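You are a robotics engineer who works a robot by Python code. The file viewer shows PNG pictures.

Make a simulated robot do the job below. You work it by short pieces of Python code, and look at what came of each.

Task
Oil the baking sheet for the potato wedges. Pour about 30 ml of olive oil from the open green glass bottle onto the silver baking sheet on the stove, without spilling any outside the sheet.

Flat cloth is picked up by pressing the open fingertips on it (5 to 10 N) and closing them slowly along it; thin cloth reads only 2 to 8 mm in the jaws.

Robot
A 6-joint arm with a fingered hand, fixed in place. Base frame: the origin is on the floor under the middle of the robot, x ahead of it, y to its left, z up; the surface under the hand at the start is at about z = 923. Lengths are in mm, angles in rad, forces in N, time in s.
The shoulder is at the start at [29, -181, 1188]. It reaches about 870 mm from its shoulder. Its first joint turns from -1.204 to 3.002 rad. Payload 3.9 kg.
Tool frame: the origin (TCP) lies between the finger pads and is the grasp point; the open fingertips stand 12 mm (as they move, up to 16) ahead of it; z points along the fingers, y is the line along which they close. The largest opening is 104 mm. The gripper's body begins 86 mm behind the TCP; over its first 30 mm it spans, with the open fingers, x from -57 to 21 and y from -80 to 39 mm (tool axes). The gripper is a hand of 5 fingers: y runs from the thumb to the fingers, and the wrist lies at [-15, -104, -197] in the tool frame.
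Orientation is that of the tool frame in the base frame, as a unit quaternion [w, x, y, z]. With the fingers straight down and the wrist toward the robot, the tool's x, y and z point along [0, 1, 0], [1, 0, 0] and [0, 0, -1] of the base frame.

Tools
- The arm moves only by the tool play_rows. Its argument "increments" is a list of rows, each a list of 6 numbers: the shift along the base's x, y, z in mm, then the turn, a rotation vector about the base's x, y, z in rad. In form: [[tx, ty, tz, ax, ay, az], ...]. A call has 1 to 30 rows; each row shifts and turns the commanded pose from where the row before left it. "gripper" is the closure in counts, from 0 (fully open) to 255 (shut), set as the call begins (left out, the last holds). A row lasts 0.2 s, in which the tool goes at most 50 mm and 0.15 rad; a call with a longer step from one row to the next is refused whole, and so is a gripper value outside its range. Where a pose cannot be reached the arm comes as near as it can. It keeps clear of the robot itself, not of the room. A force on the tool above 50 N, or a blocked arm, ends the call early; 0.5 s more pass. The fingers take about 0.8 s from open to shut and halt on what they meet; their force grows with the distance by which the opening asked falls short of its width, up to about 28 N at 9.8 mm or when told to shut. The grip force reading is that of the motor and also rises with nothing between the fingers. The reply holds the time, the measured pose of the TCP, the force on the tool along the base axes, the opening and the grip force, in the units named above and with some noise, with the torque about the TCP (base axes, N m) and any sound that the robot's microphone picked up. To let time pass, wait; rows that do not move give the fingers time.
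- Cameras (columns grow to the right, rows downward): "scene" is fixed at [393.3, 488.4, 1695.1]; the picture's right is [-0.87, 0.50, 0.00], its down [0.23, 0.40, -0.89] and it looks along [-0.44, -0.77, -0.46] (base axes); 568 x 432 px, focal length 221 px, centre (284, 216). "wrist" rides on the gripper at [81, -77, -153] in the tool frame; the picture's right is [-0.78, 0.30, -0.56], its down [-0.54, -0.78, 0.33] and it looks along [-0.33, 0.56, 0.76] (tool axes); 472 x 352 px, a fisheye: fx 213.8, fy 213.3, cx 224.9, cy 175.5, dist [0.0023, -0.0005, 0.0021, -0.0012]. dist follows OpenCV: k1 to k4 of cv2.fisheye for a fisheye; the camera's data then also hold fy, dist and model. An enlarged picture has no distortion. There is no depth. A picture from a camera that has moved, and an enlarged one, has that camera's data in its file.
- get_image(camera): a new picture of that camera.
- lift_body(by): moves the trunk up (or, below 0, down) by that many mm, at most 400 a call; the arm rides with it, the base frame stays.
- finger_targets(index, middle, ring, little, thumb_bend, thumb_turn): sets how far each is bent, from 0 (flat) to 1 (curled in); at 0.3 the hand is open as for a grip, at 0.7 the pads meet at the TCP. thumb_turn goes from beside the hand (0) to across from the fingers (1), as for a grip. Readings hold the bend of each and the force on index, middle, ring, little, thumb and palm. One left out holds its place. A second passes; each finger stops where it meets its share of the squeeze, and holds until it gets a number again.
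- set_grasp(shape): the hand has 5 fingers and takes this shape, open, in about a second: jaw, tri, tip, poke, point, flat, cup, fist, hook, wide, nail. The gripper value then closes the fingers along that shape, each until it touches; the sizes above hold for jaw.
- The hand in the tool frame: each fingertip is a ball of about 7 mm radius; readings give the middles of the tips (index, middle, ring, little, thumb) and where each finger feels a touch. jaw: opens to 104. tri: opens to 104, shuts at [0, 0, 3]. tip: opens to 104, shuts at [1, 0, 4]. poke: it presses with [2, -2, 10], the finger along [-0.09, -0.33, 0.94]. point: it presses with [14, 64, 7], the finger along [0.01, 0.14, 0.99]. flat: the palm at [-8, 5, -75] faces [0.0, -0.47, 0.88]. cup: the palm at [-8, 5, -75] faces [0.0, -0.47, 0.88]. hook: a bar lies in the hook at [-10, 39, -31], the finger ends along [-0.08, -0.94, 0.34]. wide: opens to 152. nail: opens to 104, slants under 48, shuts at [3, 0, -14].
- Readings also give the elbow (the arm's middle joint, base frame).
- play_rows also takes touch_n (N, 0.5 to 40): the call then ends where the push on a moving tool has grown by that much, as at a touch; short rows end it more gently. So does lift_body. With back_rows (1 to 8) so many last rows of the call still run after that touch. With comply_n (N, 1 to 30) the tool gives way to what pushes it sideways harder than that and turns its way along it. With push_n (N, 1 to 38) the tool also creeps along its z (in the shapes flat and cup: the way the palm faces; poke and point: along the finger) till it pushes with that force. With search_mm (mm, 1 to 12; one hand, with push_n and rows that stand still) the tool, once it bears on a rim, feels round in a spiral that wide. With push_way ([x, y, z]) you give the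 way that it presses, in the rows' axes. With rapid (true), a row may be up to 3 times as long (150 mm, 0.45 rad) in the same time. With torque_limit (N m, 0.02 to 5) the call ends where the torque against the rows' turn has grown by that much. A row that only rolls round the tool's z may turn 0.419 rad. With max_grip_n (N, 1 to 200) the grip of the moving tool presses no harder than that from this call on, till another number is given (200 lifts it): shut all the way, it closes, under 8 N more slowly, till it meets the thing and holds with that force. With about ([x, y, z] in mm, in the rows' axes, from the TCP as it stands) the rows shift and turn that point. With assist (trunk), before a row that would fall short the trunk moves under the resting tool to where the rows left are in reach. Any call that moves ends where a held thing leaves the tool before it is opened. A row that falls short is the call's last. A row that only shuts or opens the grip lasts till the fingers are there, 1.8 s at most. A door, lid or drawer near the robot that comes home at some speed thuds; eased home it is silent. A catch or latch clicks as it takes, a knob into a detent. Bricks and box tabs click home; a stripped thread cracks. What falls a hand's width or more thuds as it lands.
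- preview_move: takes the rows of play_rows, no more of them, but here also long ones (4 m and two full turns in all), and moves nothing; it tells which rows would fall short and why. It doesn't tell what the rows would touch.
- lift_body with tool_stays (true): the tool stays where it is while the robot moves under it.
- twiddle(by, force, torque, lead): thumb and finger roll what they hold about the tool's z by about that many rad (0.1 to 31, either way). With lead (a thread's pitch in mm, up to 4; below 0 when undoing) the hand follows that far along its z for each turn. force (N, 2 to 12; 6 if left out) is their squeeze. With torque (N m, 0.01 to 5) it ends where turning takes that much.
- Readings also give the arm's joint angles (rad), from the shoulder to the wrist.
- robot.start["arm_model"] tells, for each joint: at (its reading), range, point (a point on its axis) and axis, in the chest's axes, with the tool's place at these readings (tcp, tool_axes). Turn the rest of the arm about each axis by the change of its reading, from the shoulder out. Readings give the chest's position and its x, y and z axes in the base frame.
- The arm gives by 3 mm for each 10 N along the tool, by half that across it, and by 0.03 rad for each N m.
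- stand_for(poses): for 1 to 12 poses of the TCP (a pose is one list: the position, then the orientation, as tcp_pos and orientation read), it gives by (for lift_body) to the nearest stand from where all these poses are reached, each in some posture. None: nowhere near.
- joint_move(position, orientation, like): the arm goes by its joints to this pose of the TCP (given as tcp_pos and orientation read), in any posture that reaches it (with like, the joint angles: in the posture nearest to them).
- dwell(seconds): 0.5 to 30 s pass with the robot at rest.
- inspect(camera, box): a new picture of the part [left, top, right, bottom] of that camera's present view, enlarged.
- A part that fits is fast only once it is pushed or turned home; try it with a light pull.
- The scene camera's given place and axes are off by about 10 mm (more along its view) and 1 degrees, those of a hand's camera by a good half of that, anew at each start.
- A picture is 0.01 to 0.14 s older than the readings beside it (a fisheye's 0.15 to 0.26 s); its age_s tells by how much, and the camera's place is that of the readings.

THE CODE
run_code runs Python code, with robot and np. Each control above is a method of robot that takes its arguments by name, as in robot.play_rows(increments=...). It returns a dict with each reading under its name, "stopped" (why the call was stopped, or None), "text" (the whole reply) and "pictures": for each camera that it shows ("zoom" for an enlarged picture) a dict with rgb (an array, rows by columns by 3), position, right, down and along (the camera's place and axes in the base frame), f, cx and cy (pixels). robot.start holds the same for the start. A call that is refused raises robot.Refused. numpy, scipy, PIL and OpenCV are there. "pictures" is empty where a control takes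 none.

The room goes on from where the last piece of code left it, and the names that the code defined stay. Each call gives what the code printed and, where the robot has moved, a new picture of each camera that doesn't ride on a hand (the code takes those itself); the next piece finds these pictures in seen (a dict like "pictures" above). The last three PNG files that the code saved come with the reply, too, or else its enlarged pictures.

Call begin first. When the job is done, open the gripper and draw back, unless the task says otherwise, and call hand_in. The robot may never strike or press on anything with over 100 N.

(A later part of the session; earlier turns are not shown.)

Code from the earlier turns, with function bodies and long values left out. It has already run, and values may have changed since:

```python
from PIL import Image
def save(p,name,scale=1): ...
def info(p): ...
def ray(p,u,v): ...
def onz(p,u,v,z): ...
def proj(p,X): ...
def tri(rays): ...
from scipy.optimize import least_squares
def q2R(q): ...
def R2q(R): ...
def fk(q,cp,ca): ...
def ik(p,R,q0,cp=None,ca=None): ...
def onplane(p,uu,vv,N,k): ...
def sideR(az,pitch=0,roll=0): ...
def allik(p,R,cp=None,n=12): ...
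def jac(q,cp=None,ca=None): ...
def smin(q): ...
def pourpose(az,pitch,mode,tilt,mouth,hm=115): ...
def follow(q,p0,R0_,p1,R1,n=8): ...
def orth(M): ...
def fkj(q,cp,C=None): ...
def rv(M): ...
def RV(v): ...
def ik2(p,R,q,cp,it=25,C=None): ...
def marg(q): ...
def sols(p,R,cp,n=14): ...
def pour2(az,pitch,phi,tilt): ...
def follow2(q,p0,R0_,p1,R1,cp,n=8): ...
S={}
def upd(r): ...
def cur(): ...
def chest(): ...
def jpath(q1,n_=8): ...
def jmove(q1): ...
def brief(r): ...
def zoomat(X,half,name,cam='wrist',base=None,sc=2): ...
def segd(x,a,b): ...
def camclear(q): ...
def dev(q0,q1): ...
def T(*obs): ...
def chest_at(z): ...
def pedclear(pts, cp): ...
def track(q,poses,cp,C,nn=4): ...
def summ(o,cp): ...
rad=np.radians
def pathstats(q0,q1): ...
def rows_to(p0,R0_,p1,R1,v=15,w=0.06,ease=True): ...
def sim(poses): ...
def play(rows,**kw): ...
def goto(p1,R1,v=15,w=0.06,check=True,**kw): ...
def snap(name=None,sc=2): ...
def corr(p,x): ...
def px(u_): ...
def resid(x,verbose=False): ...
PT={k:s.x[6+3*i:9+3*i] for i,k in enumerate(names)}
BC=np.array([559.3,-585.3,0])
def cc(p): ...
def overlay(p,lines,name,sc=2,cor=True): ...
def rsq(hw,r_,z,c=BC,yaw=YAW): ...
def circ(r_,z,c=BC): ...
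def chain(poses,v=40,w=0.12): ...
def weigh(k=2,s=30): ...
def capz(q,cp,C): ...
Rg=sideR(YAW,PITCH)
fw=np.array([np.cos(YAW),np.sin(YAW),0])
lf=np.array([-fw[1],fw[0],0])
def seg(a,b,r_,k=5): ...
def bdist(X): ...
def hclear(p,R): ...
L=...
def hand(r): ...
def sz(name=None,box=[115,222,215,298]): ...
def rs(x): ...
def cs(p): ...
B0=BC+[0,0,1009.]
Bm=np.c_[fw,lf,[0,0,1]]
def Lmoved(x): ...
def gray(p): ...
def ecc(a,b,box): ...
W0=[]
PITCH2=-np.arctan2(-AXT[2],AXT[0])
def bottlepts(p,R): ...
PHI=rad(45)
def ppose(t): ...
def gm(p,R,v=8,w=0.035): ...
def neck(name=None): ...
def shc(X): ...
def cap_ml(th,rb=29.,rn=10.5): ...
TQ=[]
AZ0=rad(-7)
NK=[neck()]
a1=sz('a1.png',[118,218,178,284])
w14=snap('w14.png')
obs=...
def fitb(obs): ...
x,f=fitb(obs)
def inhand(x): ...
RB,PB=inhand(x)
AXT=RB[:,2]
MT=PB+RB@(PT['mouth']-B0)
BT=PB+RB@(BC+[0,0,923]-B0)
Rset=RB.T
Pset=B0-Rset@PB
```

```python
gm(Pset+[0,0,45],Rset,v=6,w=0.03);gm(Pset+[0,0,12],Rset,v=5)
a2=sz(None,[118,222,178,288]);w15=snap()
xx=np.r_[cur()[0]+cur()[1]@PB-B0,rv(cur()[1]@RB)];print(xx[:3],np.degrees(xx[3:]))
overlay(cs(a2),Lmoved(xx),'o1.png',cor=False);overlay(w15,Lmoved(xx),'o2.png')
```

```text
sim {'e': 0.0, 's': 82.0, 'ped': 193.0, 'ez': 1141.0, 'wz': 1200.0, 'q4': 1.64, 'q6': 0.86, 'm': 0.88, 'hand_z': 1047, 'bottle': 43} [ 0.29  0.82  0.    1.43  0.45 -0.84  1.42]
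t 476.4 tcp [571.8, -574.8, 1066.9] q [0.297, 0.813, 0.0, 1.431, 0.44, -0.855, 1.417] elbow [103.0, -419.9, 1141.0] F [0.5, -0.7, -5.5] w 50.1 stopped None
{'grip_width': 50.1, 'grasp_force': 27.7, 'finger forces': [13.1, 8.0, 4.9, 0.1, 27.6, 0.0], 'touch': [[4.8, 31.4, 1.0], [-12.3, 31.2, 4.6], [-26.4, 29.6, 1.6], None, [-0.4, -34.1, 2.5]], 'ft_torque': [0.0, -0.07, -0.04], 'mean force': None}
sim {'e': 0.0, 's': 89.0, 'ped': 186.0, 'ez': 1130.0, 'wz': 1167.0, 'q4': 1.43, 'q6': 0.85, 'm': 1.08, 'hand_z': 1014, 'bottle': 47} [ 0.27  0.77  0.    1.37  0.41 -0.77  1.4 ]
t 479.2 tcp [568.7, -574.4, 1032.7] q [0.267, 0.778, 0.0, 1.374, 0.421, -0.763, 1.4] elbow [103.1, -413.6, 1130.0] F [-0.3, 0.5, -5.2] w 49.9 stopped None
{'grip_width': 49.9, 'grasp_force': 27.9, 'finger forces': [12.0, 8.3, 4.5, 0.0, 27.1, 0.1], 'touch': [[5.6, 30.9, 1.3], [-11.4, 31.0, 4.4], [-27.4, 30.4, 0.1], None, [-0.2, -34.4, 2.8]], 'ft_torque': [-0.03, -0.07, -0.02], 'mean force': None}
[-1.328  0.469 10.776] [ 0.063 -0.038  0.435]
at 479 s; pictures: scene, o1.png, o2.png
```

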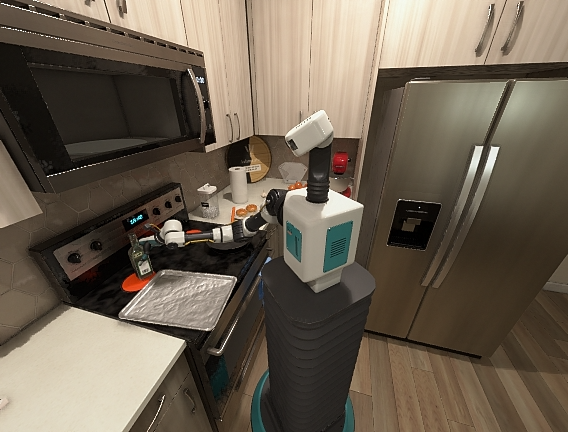

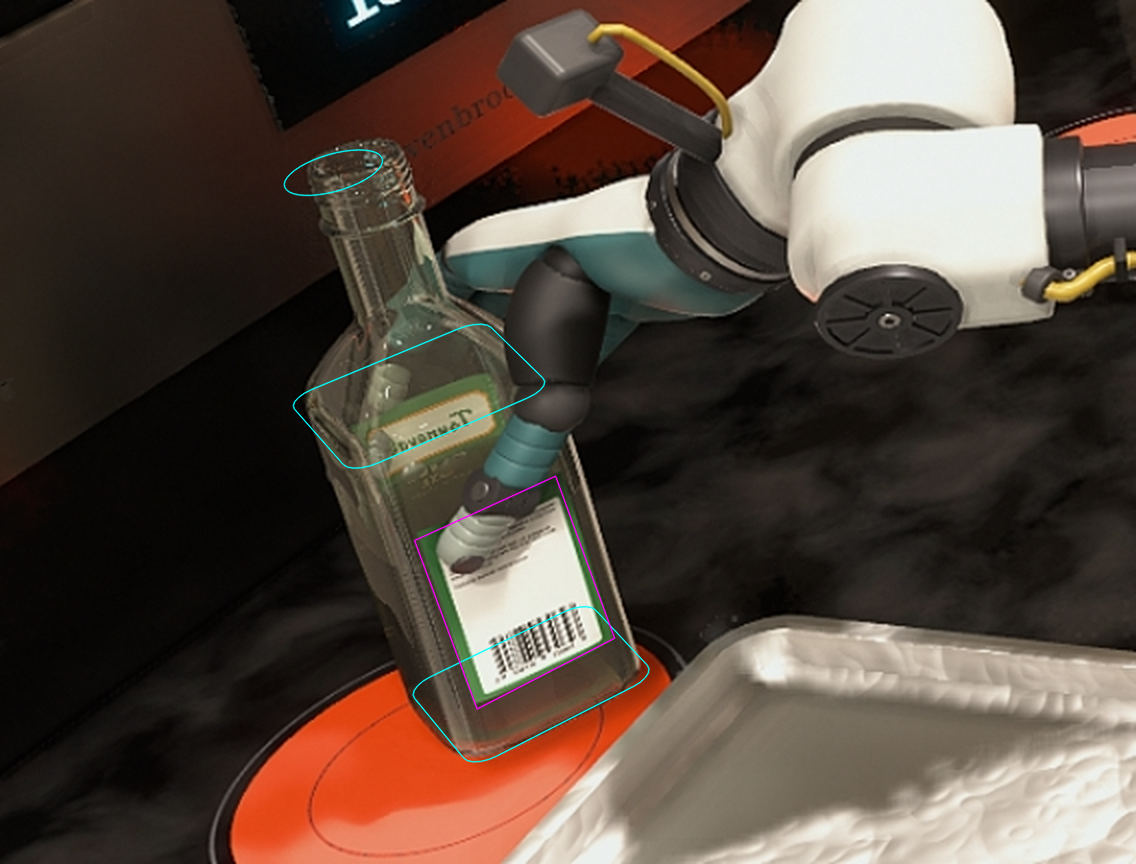

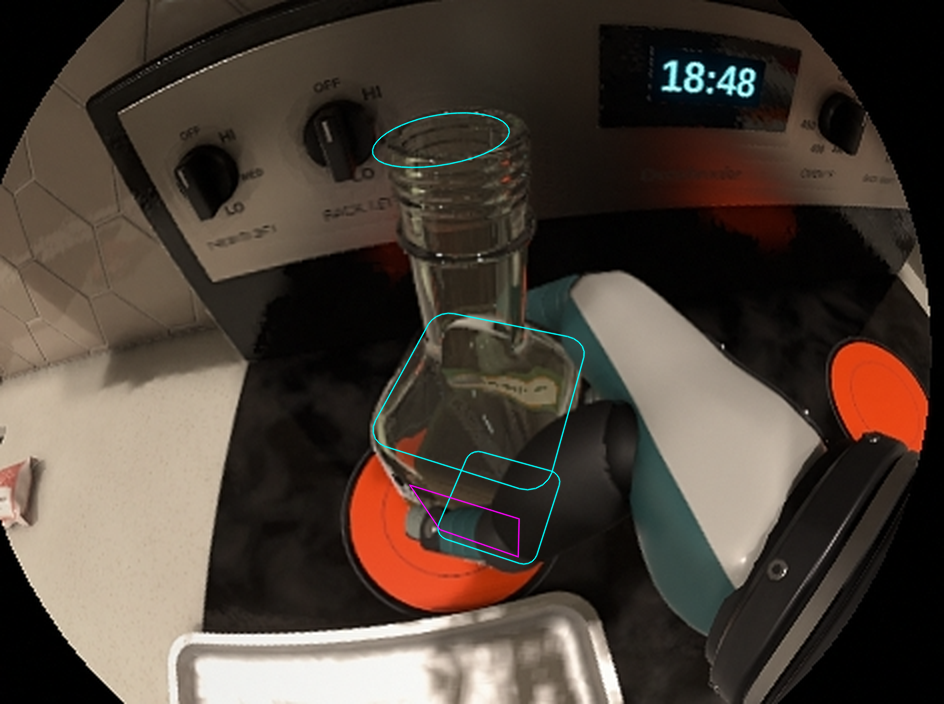

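```python
a=lf*rad(2.5)
r=play([[0,0,-0.6]+(a/5).tolist()]*5)
r=play([[0,0,-1,0,0,0]]*16,touch_n=2.5);hand(r)
r=upd(robot.dwell(seconds=1.5));hand(r);brief(r)
a2=sz(None,[118,222,178,288]);overlay(cs(a2),L,'o1.png',cor=False)
```

```text
t 480.4 tcp [569.3, -574.7, 1030.9] q [0.293, 0.764, 0.0, 1.365, 0.41, -0.812, 1.365] elbow [111.7, -410.9, 1130.5] F [0.0, -1.3, -5.5] w 49.9 stopped None
t 484.1 tcp [568.3, -575.7, 1018.1] q [0.293, 0.747, 0.0, 1.333, 0.401, -0.782, 1.353] elbow [108.5, -406.9, 1126.6] F [-0.9, 0.3, -3.1] w 49.8 stopped stopped in row 16: the force on the tool changed by as much as was asked; the commanded pose now lies on the row's line, as far along as the tool got
  >> stopped in row 16: the force on the tool changed by as much as was asked; the commanded pose now lies on the row's line, as far along as the tool got
{'grip_width': 49.8, 'grasp_force': 28.6, 'finger forces': [11.8, 8.5, 4.7, 0.0, 27.2, 0.0], 'touch': [[6.4, 31.2, 1.1], [-10.5, 31.1, 3.6], [-27.8, 29.5, 0.3], None, [0.7, -32.1, 3.2]], 'ft_torque': [-0.03, -0.04, 0.0], 'mean force': None}
{'grip_width': 49.9, 'grasp_force': 27.9, 'finger forces': [11.9, 9.0, 4.9, 0.0, 27.8, 0.0], 'touch': [[6.9, 31.5, 0.6], [-11.0, 31.0, 3.7], [-26.9, 30.1, 1.0], None, [0.3, -34.2, 2.5]], 'ft_torque': [-0.01, -0.04, -0.02], 'mean force': [0.05, 0.47, -3.14]}
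t 485.6 tcp [568.3, -575.7, 1018.0] q [0.293, 0.747, 0.0, 1.333, 0.4, -0.782, 1.354] elbow [108.5, -406.9, 1126.6] F [-0.4, 0.4, -3.0] w 49.9 stopped None
at 486 s; pictures: scene, o1.png
```

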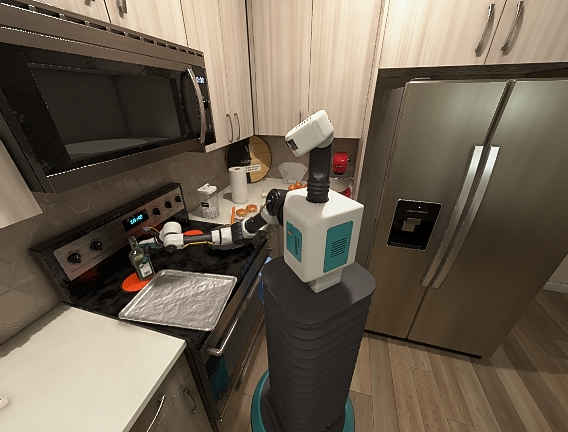

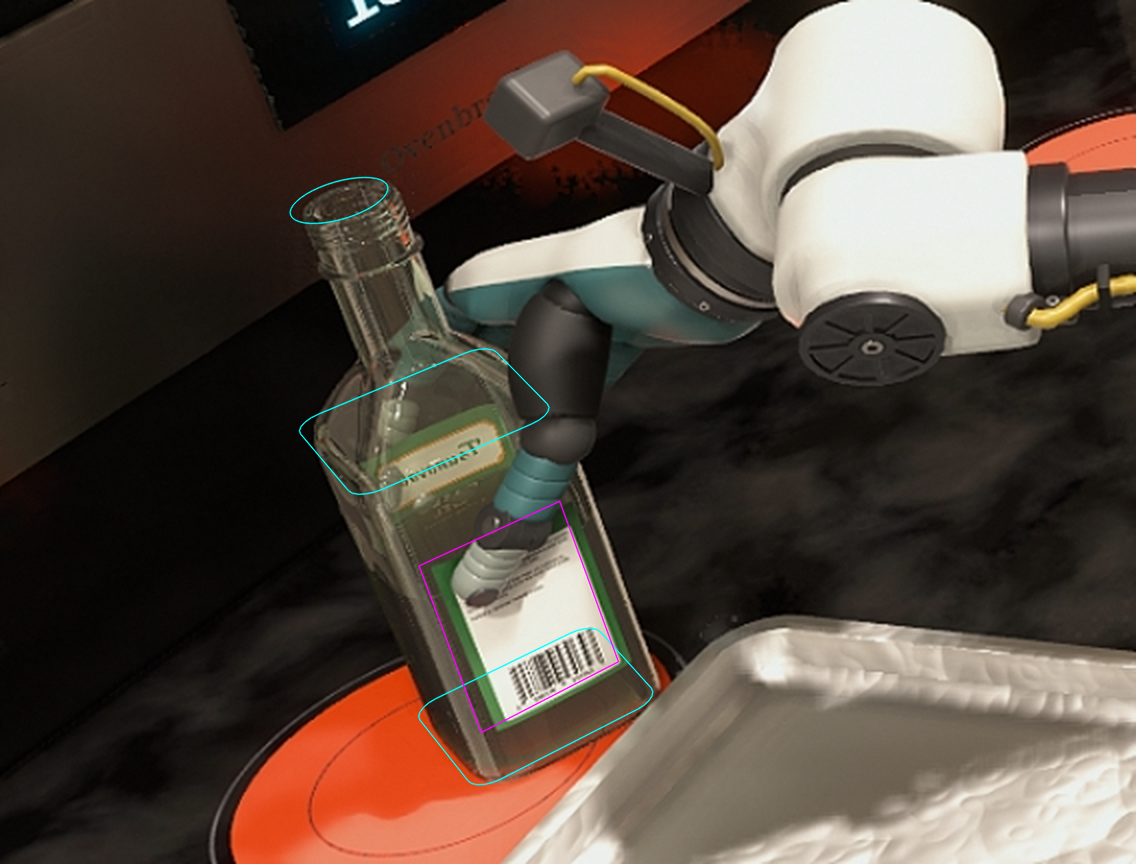

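```python
r=play([[0,0,-0.4,0,0,0]]*2+[[0]*6]*6);hand(r)
r=play([[0]*6]*6,gripper=255,max_grip_n=6);hand(r)
r=play([[0]*6]*6,gripper=0);hand(r)
a2=sz(None,[118,222,178,288]);overlay(cs(a2),L,'o1.png',cor=False)
w16=snap();overlay(w16,L,'o2.png')
```

```text
t 487.3 tcp [568.4, -575.8, 1018.0] q [0.293, 0.747, 0.0, 1.333, 0.4, -0.782, 1.353] elbow [108.5, -406.9, 1126.6] F [-0.6, 0.1, -3.9] w 49.8 stopped None
{'grip_width': 49.8, 'grasp_force': 27.7, 'finger forces': [13.9, 9.0, 4.7, 0.0, 28.2, 0.1], 'touch': [[5.3, 31.4, 0.2], [-11.0, 30.8, 4.1], [-26.8, 30.0, 1.1], None, [0.2, -34.0, 3.0]], 'ft_torque': [-0.01, -0.05, 0.0], 'mean force': [0.33, 0.16, -3.39]}
t 489.0 tcp [568.2, -575.3, 1018.3] q [0.291, 0.745, 0.0, 1.335, 0.396, -0.778, 1.356] elbow [108.5, -406.9, 1126.6] F [0.3, -0.2, -2.1] w 59.9 stopped None
{'grip_width': 59.9, 'grasp_force': 5.8, 'finger forces': [3.9, 2.9, 1.4, 0.1, 7.7, 0.1], 'touch': [[4.3, 31.4, 2.0], [-11.2, 30.9, 3.7], [-26.0, 29.1, 0.8], None, [-0.5, -33.9, 3.7]], 'ft_torque': [-0.09, -0.1, -0.02], 'mean force': [0.28, -0.16, -2.43]}
t 492.4 tcp [569.0, -575.2, 1017.6] q [0.297, 0.742, 0.0, 1.326, 0.398, -0.777, 1.349] elbow [109.0, -404.7, 1124.6] F [-0.2, 0.7, 1.7] w 99.4 stopped None
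{'grip_width': 99.4, 'grasp_force': 0.1, 'finger forces': [0.6, 0.1, 0.1, 0.0, 1.3, 0.0], 'touch': [[6.8, 31.9, -45.1], None, None, None, [5.8, -32.9, -47.7]], 'ft_torque': [-0.07, -0.06, -0.03], 'mean force': [-0.41, 0.34, -0.1]}
at 492 s; pictures: scene, o1.png, o2.png
```

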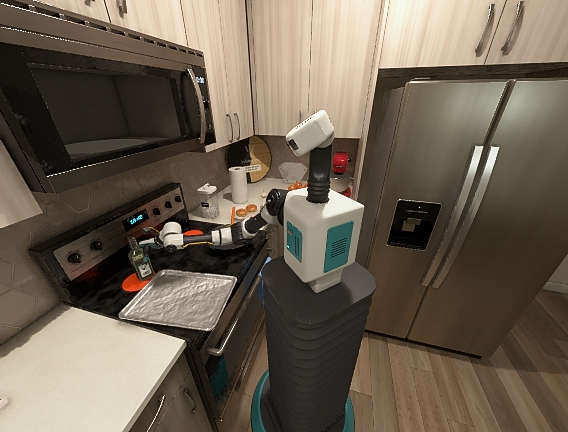

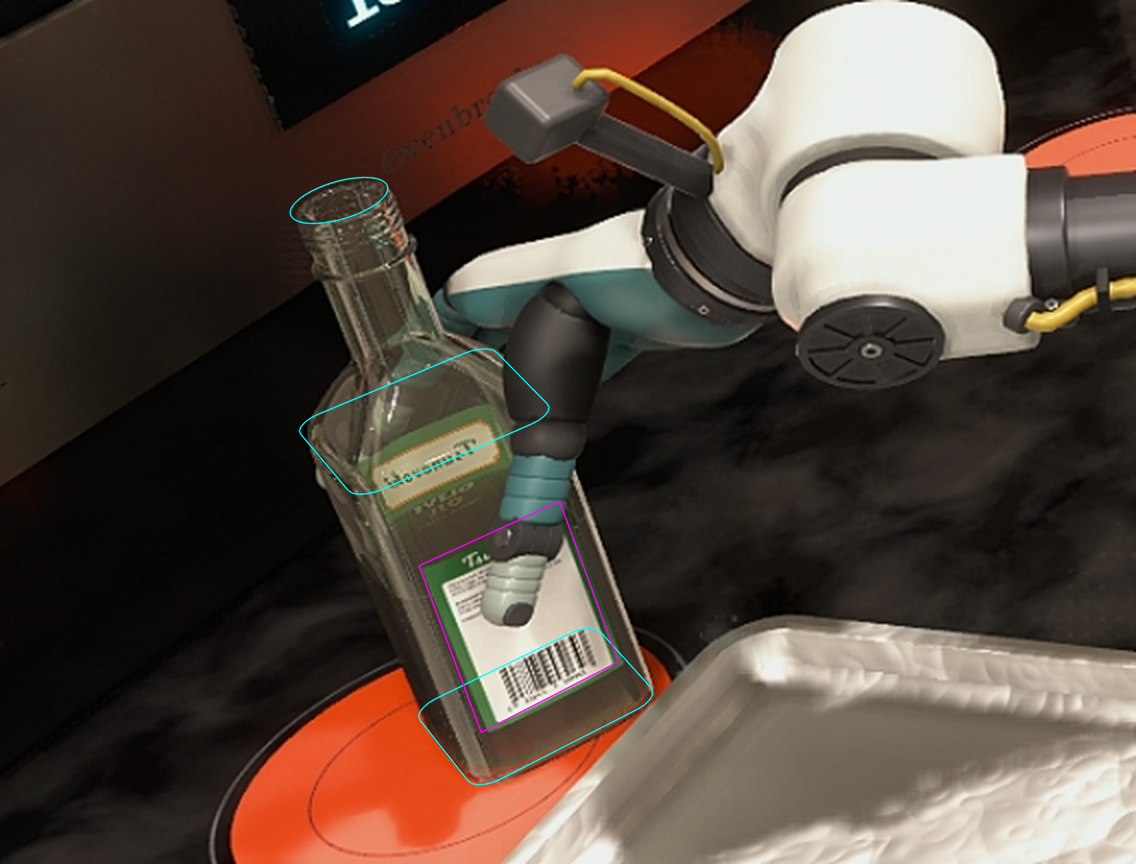

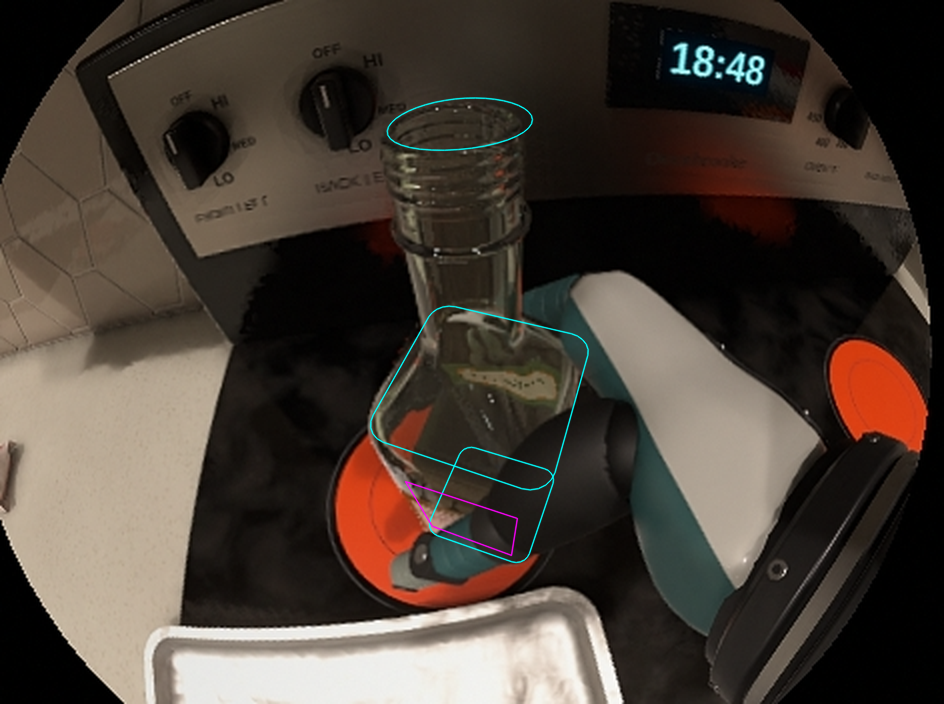

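```python
p,R=cur();f2=R[:,2]*[1,1,0];f2/=np.linalg.norm(f2)
r=play([(-f2*2.5).tolist()+[0,0,0]]*8+[[0]*6]*2);hand(r)
P1=BC-fw*16+[0,0,1002]
p,R=cur();v=rv(Rg@R.T);print([hclear(p+(P1-p)*s_,RV(v*s_)@R) for s_ in np.linspace(0,1,5)])
goto(P1,Rg,v=3,w=0.025);hand(S)
a3=sz(None,[118,222,178,288]);overlay(cs(a3),L,'o1.png',cor=False)
w17=snap();zb17=zoomat(BC+[0,0,1060],130,None,base=w17);overlay(zb17,L+[(circ(16,1126.5),(0,255,0))],'o2.png')
```

```text
t 494.6 tcp [551.0, -582.5, 1016.9] q [0.215, 0.805, 0.0, 1.377, 0.436, -0.754, 1.4] elbow [88.7, -421.5, 1132.2] F [0.4, -0.3, -0.1] w 98.6 stopped None
{'grip_width': 98.6, 'grasp_force': 0.1, 'finger forces': [0.0, 0.0, 0.1, 0.0, 0.0, 0.0], 'touch': None, 'ft_torque': [0.0, 0.0, 0.0], 'mean force': [-1.04, -0.04, 0.09]}
[(0, 3), (3, 3), (8, 3), (13, 3), (14, 1)]
sim {'e': 0.0, 's': 44.0, 'ped': 180.0, 'ez': 1116.0, 'wz': 1086.0, 'q4': 1.38, 'q6': 0.75, 'm': 1.12, 'hand_z': 970, 'bottle': 60} [ 0.08  0.77  0.    1.27  0.2  -0.3   1.88]
t 498.4 tcp [543.9, -590.5, 1001.8] q [0.079, 0.77, 0.0, 1.271, 0.199, -0.304, 1.876] elbow [56.2, -413.5, 1116.0] F [-0.7, -0.2, 0.5] w 98.6 stopped None
err [-0.2 -0.1 -0.2] [-0.16  0.42 -0.12]
{'grip_width': 98.6, 'grasp_force': 0.1, 'finger forces': [0.0, 0.1, 0.0, 0.1, 0.0, 0.1], 'touch': [[6.8, 31.9, -45.1], None, None, None, [5.8, -32.9, -47.7]], 'ft_torque': [0.01, 0.02, 0.0], 'mean force': [-1.04, -0.04, 0.09]}
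at 498 s; pictures: scene, o1.png, o2.png
```

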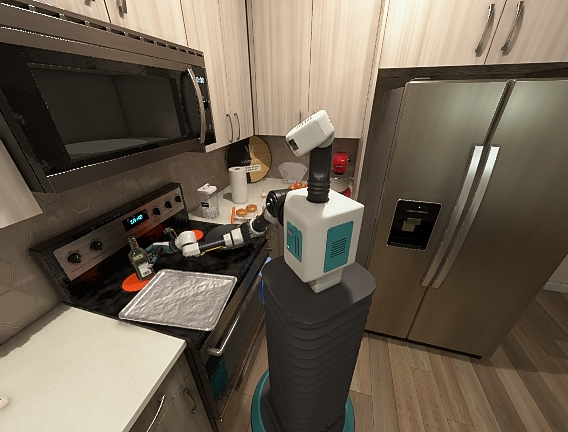

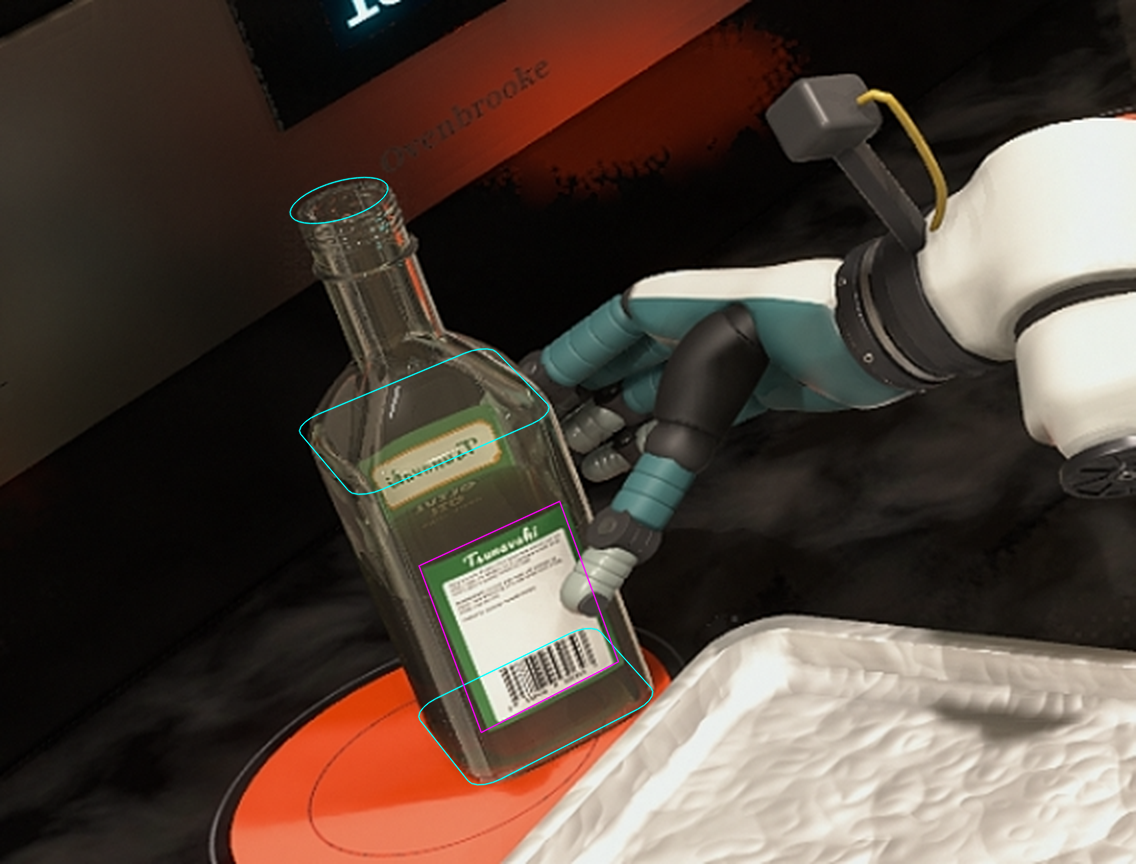

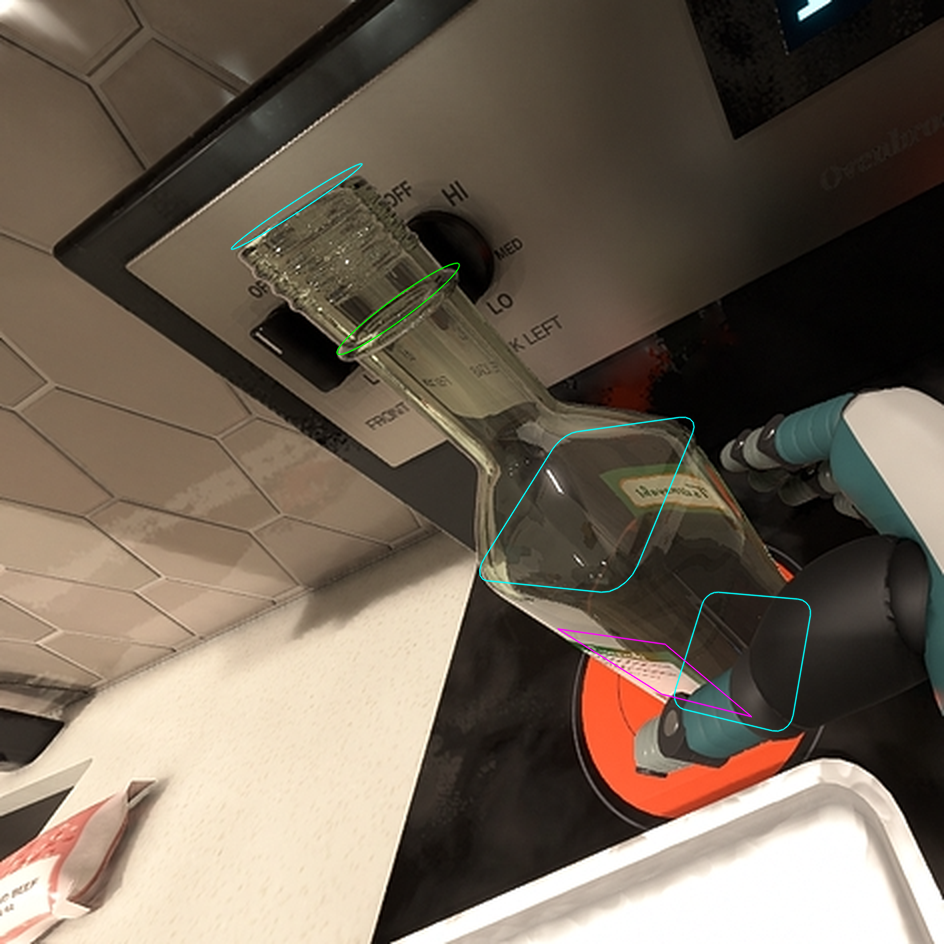

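```python
PG2=BC-fw*4+[0,0,1001]
goto(PG2,Rg,v=2.5,w=0.015,check=False)
p,R=cur();print('offset fwd,left',(p-BC)@fw,(p-BC)@lf,p[2])
r=upd(robot.play_rows(increments=[[0]*6]*8,gripper=255,max_grip_n=5));hand(r)
r=upd(robot.play_rows(increments=[[0]*6]*6,gripper=255,max_grip_n=14));hand(r)
r=upd(robot.play_rows(increments=[[0]*6]*6,gripper=255,max_grip_n=200));hand(r);print(r['bend'])
for i in range(3):
    r=upd(robot.dwell(seconds=2));hand(r);print(r['bend'])
a4=sz('a4.png',[118,222,178,288]);w18=snap('w18.png');p,R=cur();print('offset fwd,left',(p-BC)@fw,(p-BC)@lf,p[2])
```

```text
t 500.0 tcp [555.6, -585.9, 1002.0] q [0.129, 0.735, 0.0, 1.241, 0.213, -0.305, 1.824] elbow [72.4, -401.5, 1108.4] F [-0.4, -0.6, 0.0] w 98.6 stopped None
err [0.1 0.7 1. ] [ 0.14 -0.2  -0.01]
offset fwd,left -3.6981187026142517 0.6114883983970641 1002.0
{'grip_width': 59.7, 'grasp_force': 4.8, 'finger forces': [2.3, 1.1, 1.3, 0.0, 5.0, 0.1], 'touch': [[5.6, 27.8, 3.9], [-10.7, 28.1, 3.3], [-28.5, 27.9, -0.6], None, [0.5, -36.8, 2.9]], 'ft_torque': [-0.03, -0.01, 0.0], 'mean force': [-0.08, 0.29, 0.06]}
{'grip_width': 58.4, 'grasp_force': 13.7, 'finger forces': [7.0, 3.7, 2.8, 0.1, 14.2, 0.1], 'touch': [[5.8, 29.7, 3.5], [-11.2, 27.4, 3.6], [-27.8, 27.5, 0.6], None, [0.2, -36.5, 3.2]], 'ft_torque': [-0.08, -0.07, 0.02], 'mean force': [-0.11, 0.68, 0.0]}
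{'grip_width': 53.3, 'grasp_force': 27.6, 'finger forces': [14.6, 7.8, 4.6, 0.0, 27.5, 0.0], 'touch': [[5.3, 29.5, 4.0], [-10.6, 28.8, 4.2], [-27.4, 28.3, 0.0], None, [-0.1, -37.3, 3.1]], 'ft_torque': [-0.05, -0.07, 0.02], 'mean force': [-0.01, 0.76, 0.08]}
[0.5, 0.5, 0.51, 0.55, 0.49, 0.99]
{'grip_width': 53.3, 'grasp_force': 28.4, 'finger forces': [14.6, 7.8, 4.6, 0.0, 27.5, 0.1], 'touch': [[5.0, 28.5, 4.5], [-10.5, 29.1, 3.4], [-27.3, 28.6, 0.0], None, [0.2, -37.1, 3.7]], 'ft_torque': [-0.08, -0.02, 0.02], 'mean force': [0.1, 0.74, -0.06]}
[0.5, 0.5, 0.51, 0.55, 0.49, 0.99]
{'grip_width': 53.1, 'grasp_force': 28.5, 'finger forces': [15.4, 7.6, 4.0, 0.0, 27.7, 0.1], 'touch': [[5.7, 28.5, 3.8], [-10.8, 29.1, 3.2], [-27.4, 28.6, 0.8], None, [0.0, -36.8, 2.5]], 'ft_torque': [-0.06, 0.02, -0.04], 'mean force': [0.0, 0.78, 0.21]}
[0.5, 0.5, 0.5, 0.55, 0.49, 0.99]
{'grip_width': 53.1, 'grasp_force': 28.2, 'finger forces': [15.3, 7.6, 4.5, 0.1, 28.0, 0.0], 'touch': [[5.3, 29.1, 4.2], [-11.1, 29.7, 3.9], [-27.8, 27.0, 0.2], None, [-0.6, -37.1, 2.8]], 'ft_torque': [-0.05, 0.01, -0.02], 'mean force': [-0.1, 0.67, 0.14]}
[0.5, 0.5, 0.5, 0.55, 0.49, 0.99]
offset fwd,left -3.887672384616212 0.6752802602566926 1001.9
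at 512 s; pictures: scene, a4.png, w18.png
```

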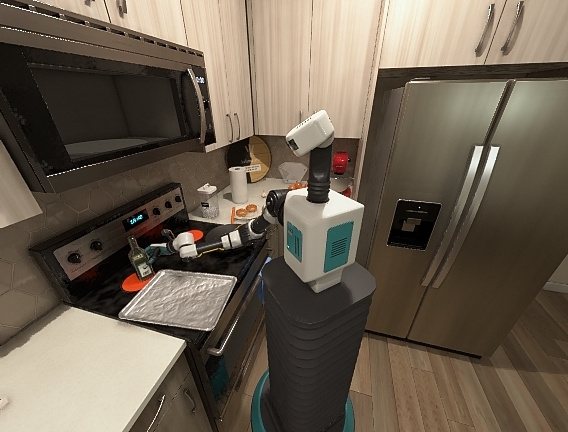

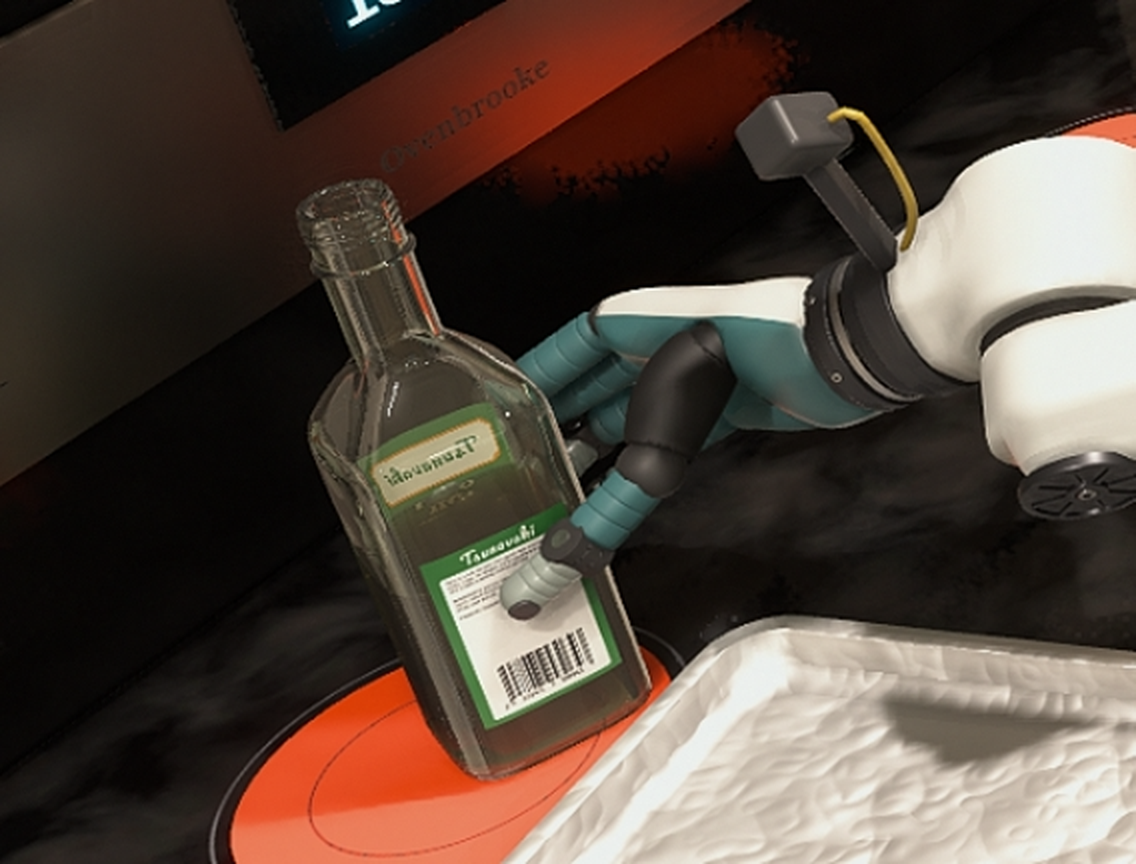

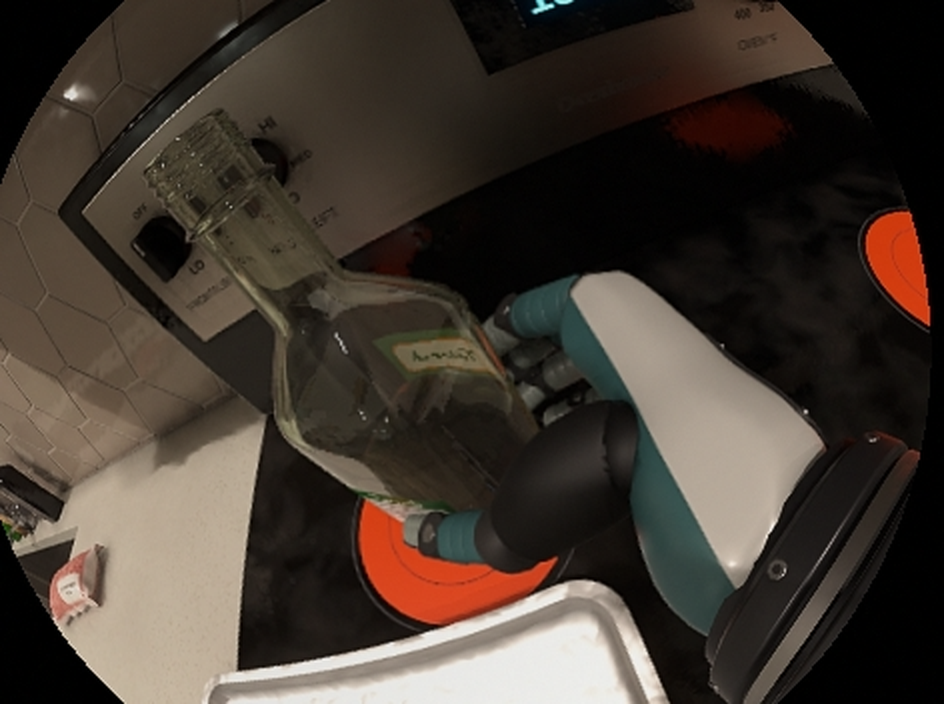

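```python
def neck(name=None):
    z=robot.inspect(camera='wrist',box=[60,30,280,270])['pictures']['zoom']
    if name:save(z,name,1)
    return z
NK=[neck()];ims=[a4]
for dzs in ([1.5,1.5],[1.5,1.5],[2,2,2,2]):
    r=play([[0,0,d_,0,0,0] for d_ in dzs]+[[0]*6]*5);hand(r);print(r['bend']);NK.append(neck());ims.append(sz(None,[118,222,178,288]))
Image.fromarray(np.hstack([p['rgb'] for p in NK]).astype(np.uint8)).save('strip.png')
Image.fromarray(np.hstack([p['rgb'][50:410,130:350] for p in ims]).astype(np.uint8)).resize((1760,720),Image.LANCZOS).save('strip2.png')
```

```text
t 513.7 tcp [556.3, -587.4, 1001.9] q [0.129, 0.737, 0.0, 1.246, 0.211, -0.312, 1.824] elbow [72.0, -405.6, 1112.2] F [0.0, -0.2, -5.4] w 53.0 stopped None
{'grip_width': 53.0, 'grasp_force': 28.3, 'finger forces': [15.2, 7.7, 5.2, 0.0, 28.0, 0.0], 'touch': [[6.1, 28.7, 4.1], [-11.4, 29.2, 3.1], [-28.2, 27.6, -0.2], None, [0.4, -37.1, 3.2]], 'ft_torque': [-0.02, 0.02, 0.0], 'mean force': [0.07, 0.01, -4.86]}
[0.5, 0.5, 0.5, 0.55, 0.49, 1.0]
t 515.2 tcp [556.0, -587.4, 1006.0] q [0.122, 0.744, 0.0, 1.258, 0.209, -0.319, 1.834] elbow [71.6, -404.7, 1112.5] F [0.0, -0.2, -5.3] w 53.0 stopped None
{'grip_width': 53.0, 'grasp_force': 27.6, 'finger forces': [15.1, 7.7, 5.2, 0.0, 28.0, 0.0], 'touch': [[6.0, 28.8, 3.7], [-10.7, 29.3, 3.9], [-27.6, 28.8, 0.6], None, [-1.2, -36.9, 2.6]], 'ft_torque': [-0.01, 0.02, -0.03], 'mean force': [-0.1, 0.39, -5.77]}
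[0.5, 0.5, 0.5, 0.55, 0.49, 1.0]
t 517.8 tcp [555.8, -585.4, 1015.4] q [0.11, 0.763, 0.0, 1.292, 0.206, -0.342, 1.861] elbow [68.9, -409.4, 1114.0] F [-0.4, -0.3, -4.4] w 51.4 stopped None
{'grip_width': 51.4, 'grasp_force': 28.0, 'finger forces': [16.8, 7.9, 4.1, 0.0, 28.4, 0.0], 'touch': [[5.1, 29.9, 3.8], [-10.7, 28.4, 4.1], [-27.9, 28.2, 0.7], None, [0.6, -35.5, 2.5]], 'ft_torque': [-0.06, -0.02, 0.01], 'mean force': [0.14, -0.07, -5.27]}
[0.5, 0.5, 0.51, 0.55, 0.51, 0.99]
at 518 s; pictures: scene, strip.png, strip2.png
```

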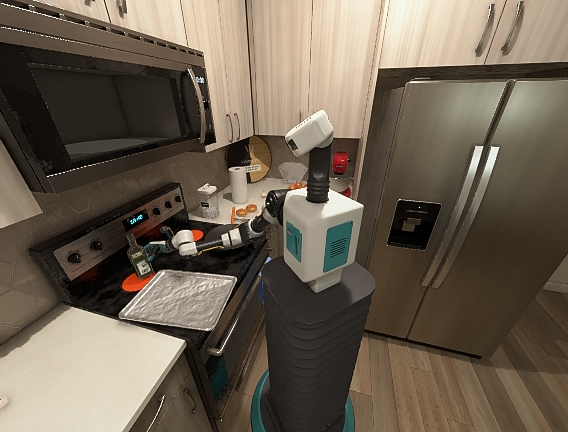

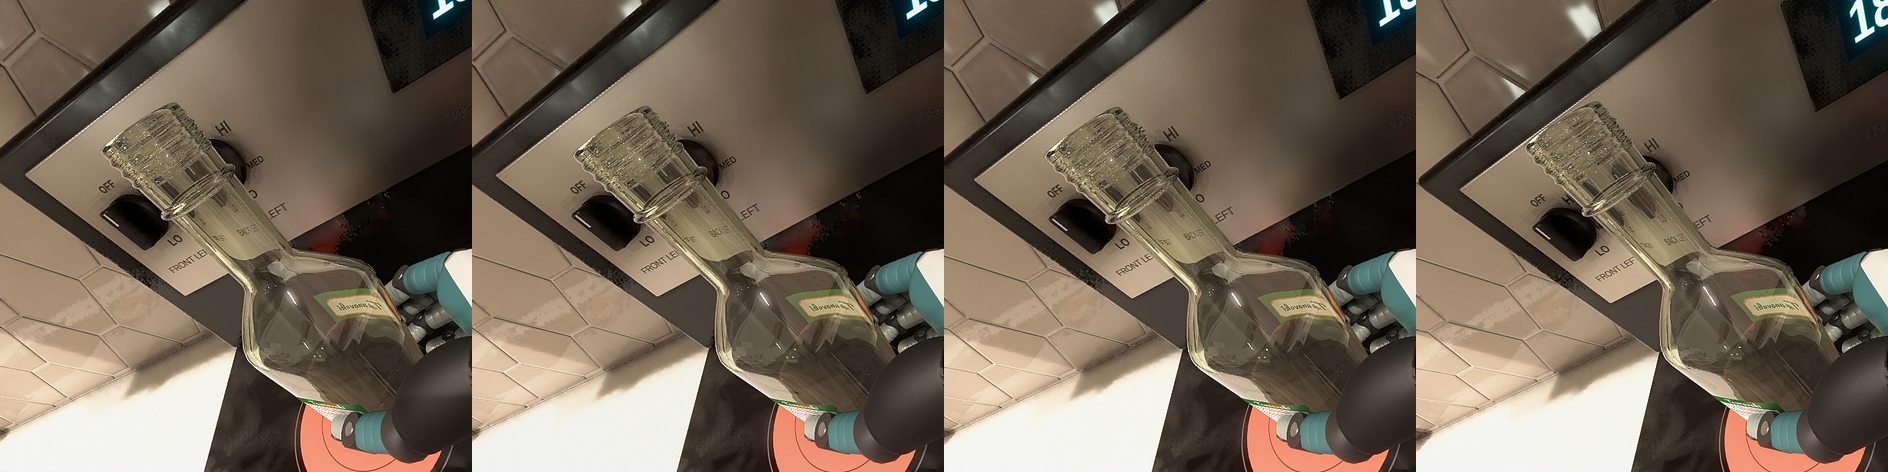

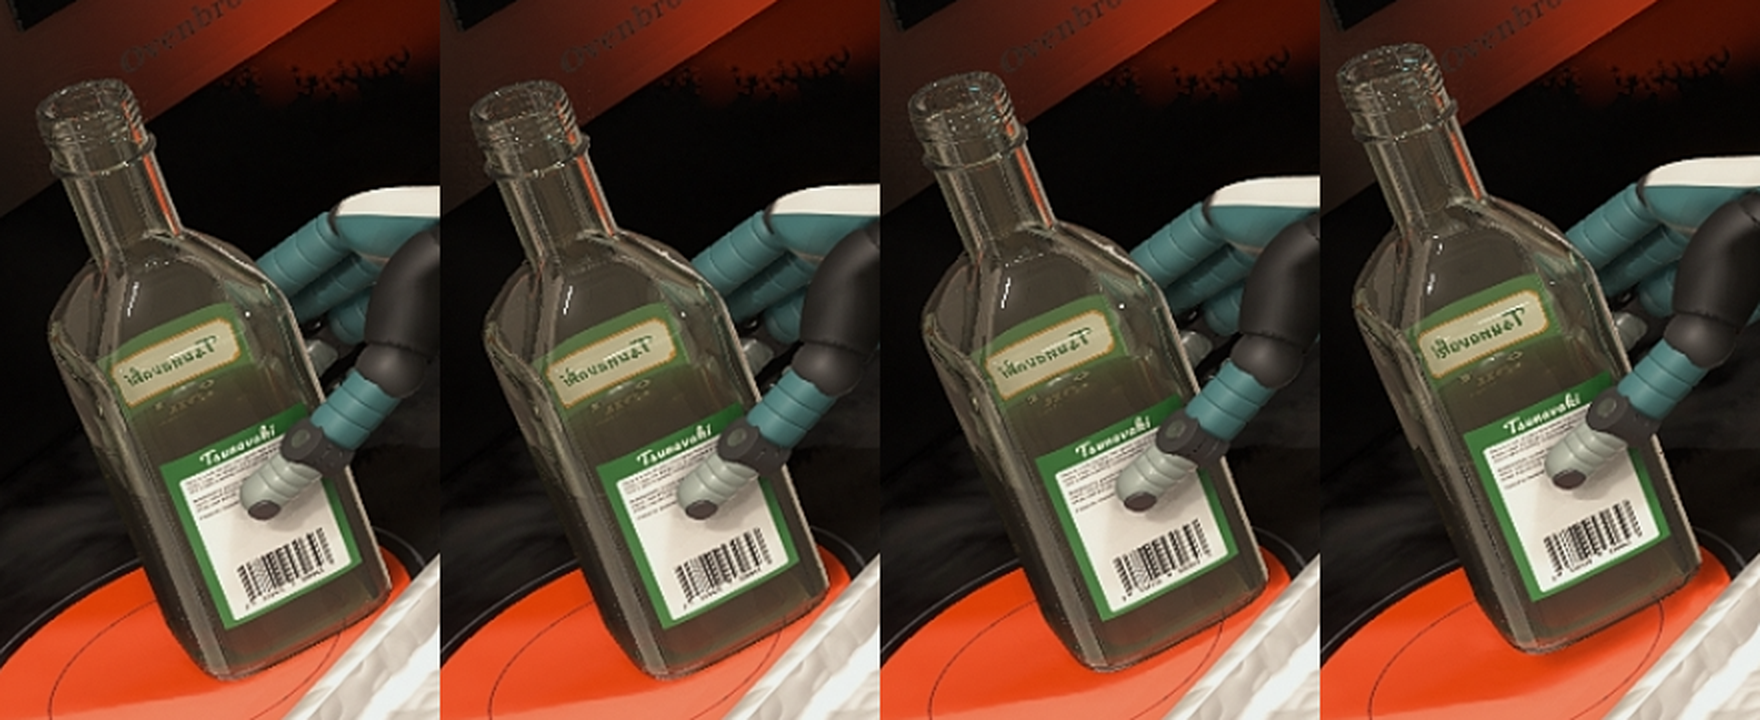

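```python
NK=[neck()];ims=[ims[-1]]
for i in range(3):
    r=upd(robot.dwell(seconds=20));hand(r);print(r['bend']);W0.append(r['mean force']);NK.append(neck());ims.append(sz(None,[118,222,178,288]))
    print(ecc(ims[0],ims[-1],(215,270,300,350)))
Image.fromarray(np.hstack([p['rgb'] for p in NK]).astype(np.uint8)).save('strip.png')
a5=ims[-1];save(a5,'a5.png',2);w19=snap('w19.png')
```

```text
{'grip_width': 50.6, 'grasp_force': 27.9, 'finger forces': [16.3, 7.9, 4.3, 0.1, 28.3, 0.0], 'touch': [[4.9, 28.9, 3.8], [-12.0, 28.4, 5.3], [-28.3, 27.8, -0.4], None, [0.0, -35.6, 3.6]], 'ft_torque': [0.01, 0.02, 0.03], 'mean force': [0.0, -0.02, -5.45]}
[0.5, 0.5, 0.5, 0.55, 0.52, 1.0]
(array([0.99, 0.33]), 0.17, 0.998)
{'grip_width': 50.6, 'grasp_force': 28.3, 'finger forces': [15.2, 8.4, 5.4, 0.1, 28.9, 0.0], 'touch': [[5.8, 29.2, 3.9], [-11.5, 29.2, 4.0], [-28.3, 27.1, 0.8], None, [-0.2, -37.1, 3.0]], 'ft_torque': [-0.03, 0.02, 0.02], 'mean force': [-0.02, 0.01, -5.36]}
[0.5, 0.5, 0.51, 0.55, 0.51, 1.0]
(array([1.44, 0.2 ]), -0.76, 0.997)
{'grip_width': 50.7, 'grasp_force': 28.0, 'finger forces': [15.6, 8.6, 4.5, 0.0, 28.5, 0.0], 'touch': [[5.6, 29.0, 3.9], [-10.5, 29.1, 4.2], [-28.4, 28.5, 1.2], None, [0.4, -37.1, 2.9]], 'ft_torque': [-0.05, 0.07, 0.02], 'mean force': [0.0, 0.0, -5.36]}
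[0.5, 0.5, 0.5, 0.55, 0.51, 1.0]
(array([1.3 , 0.58]), 0.11, 0.997)
at 578 s; pictures: scene, strip.png, a5.png, w19.png
```

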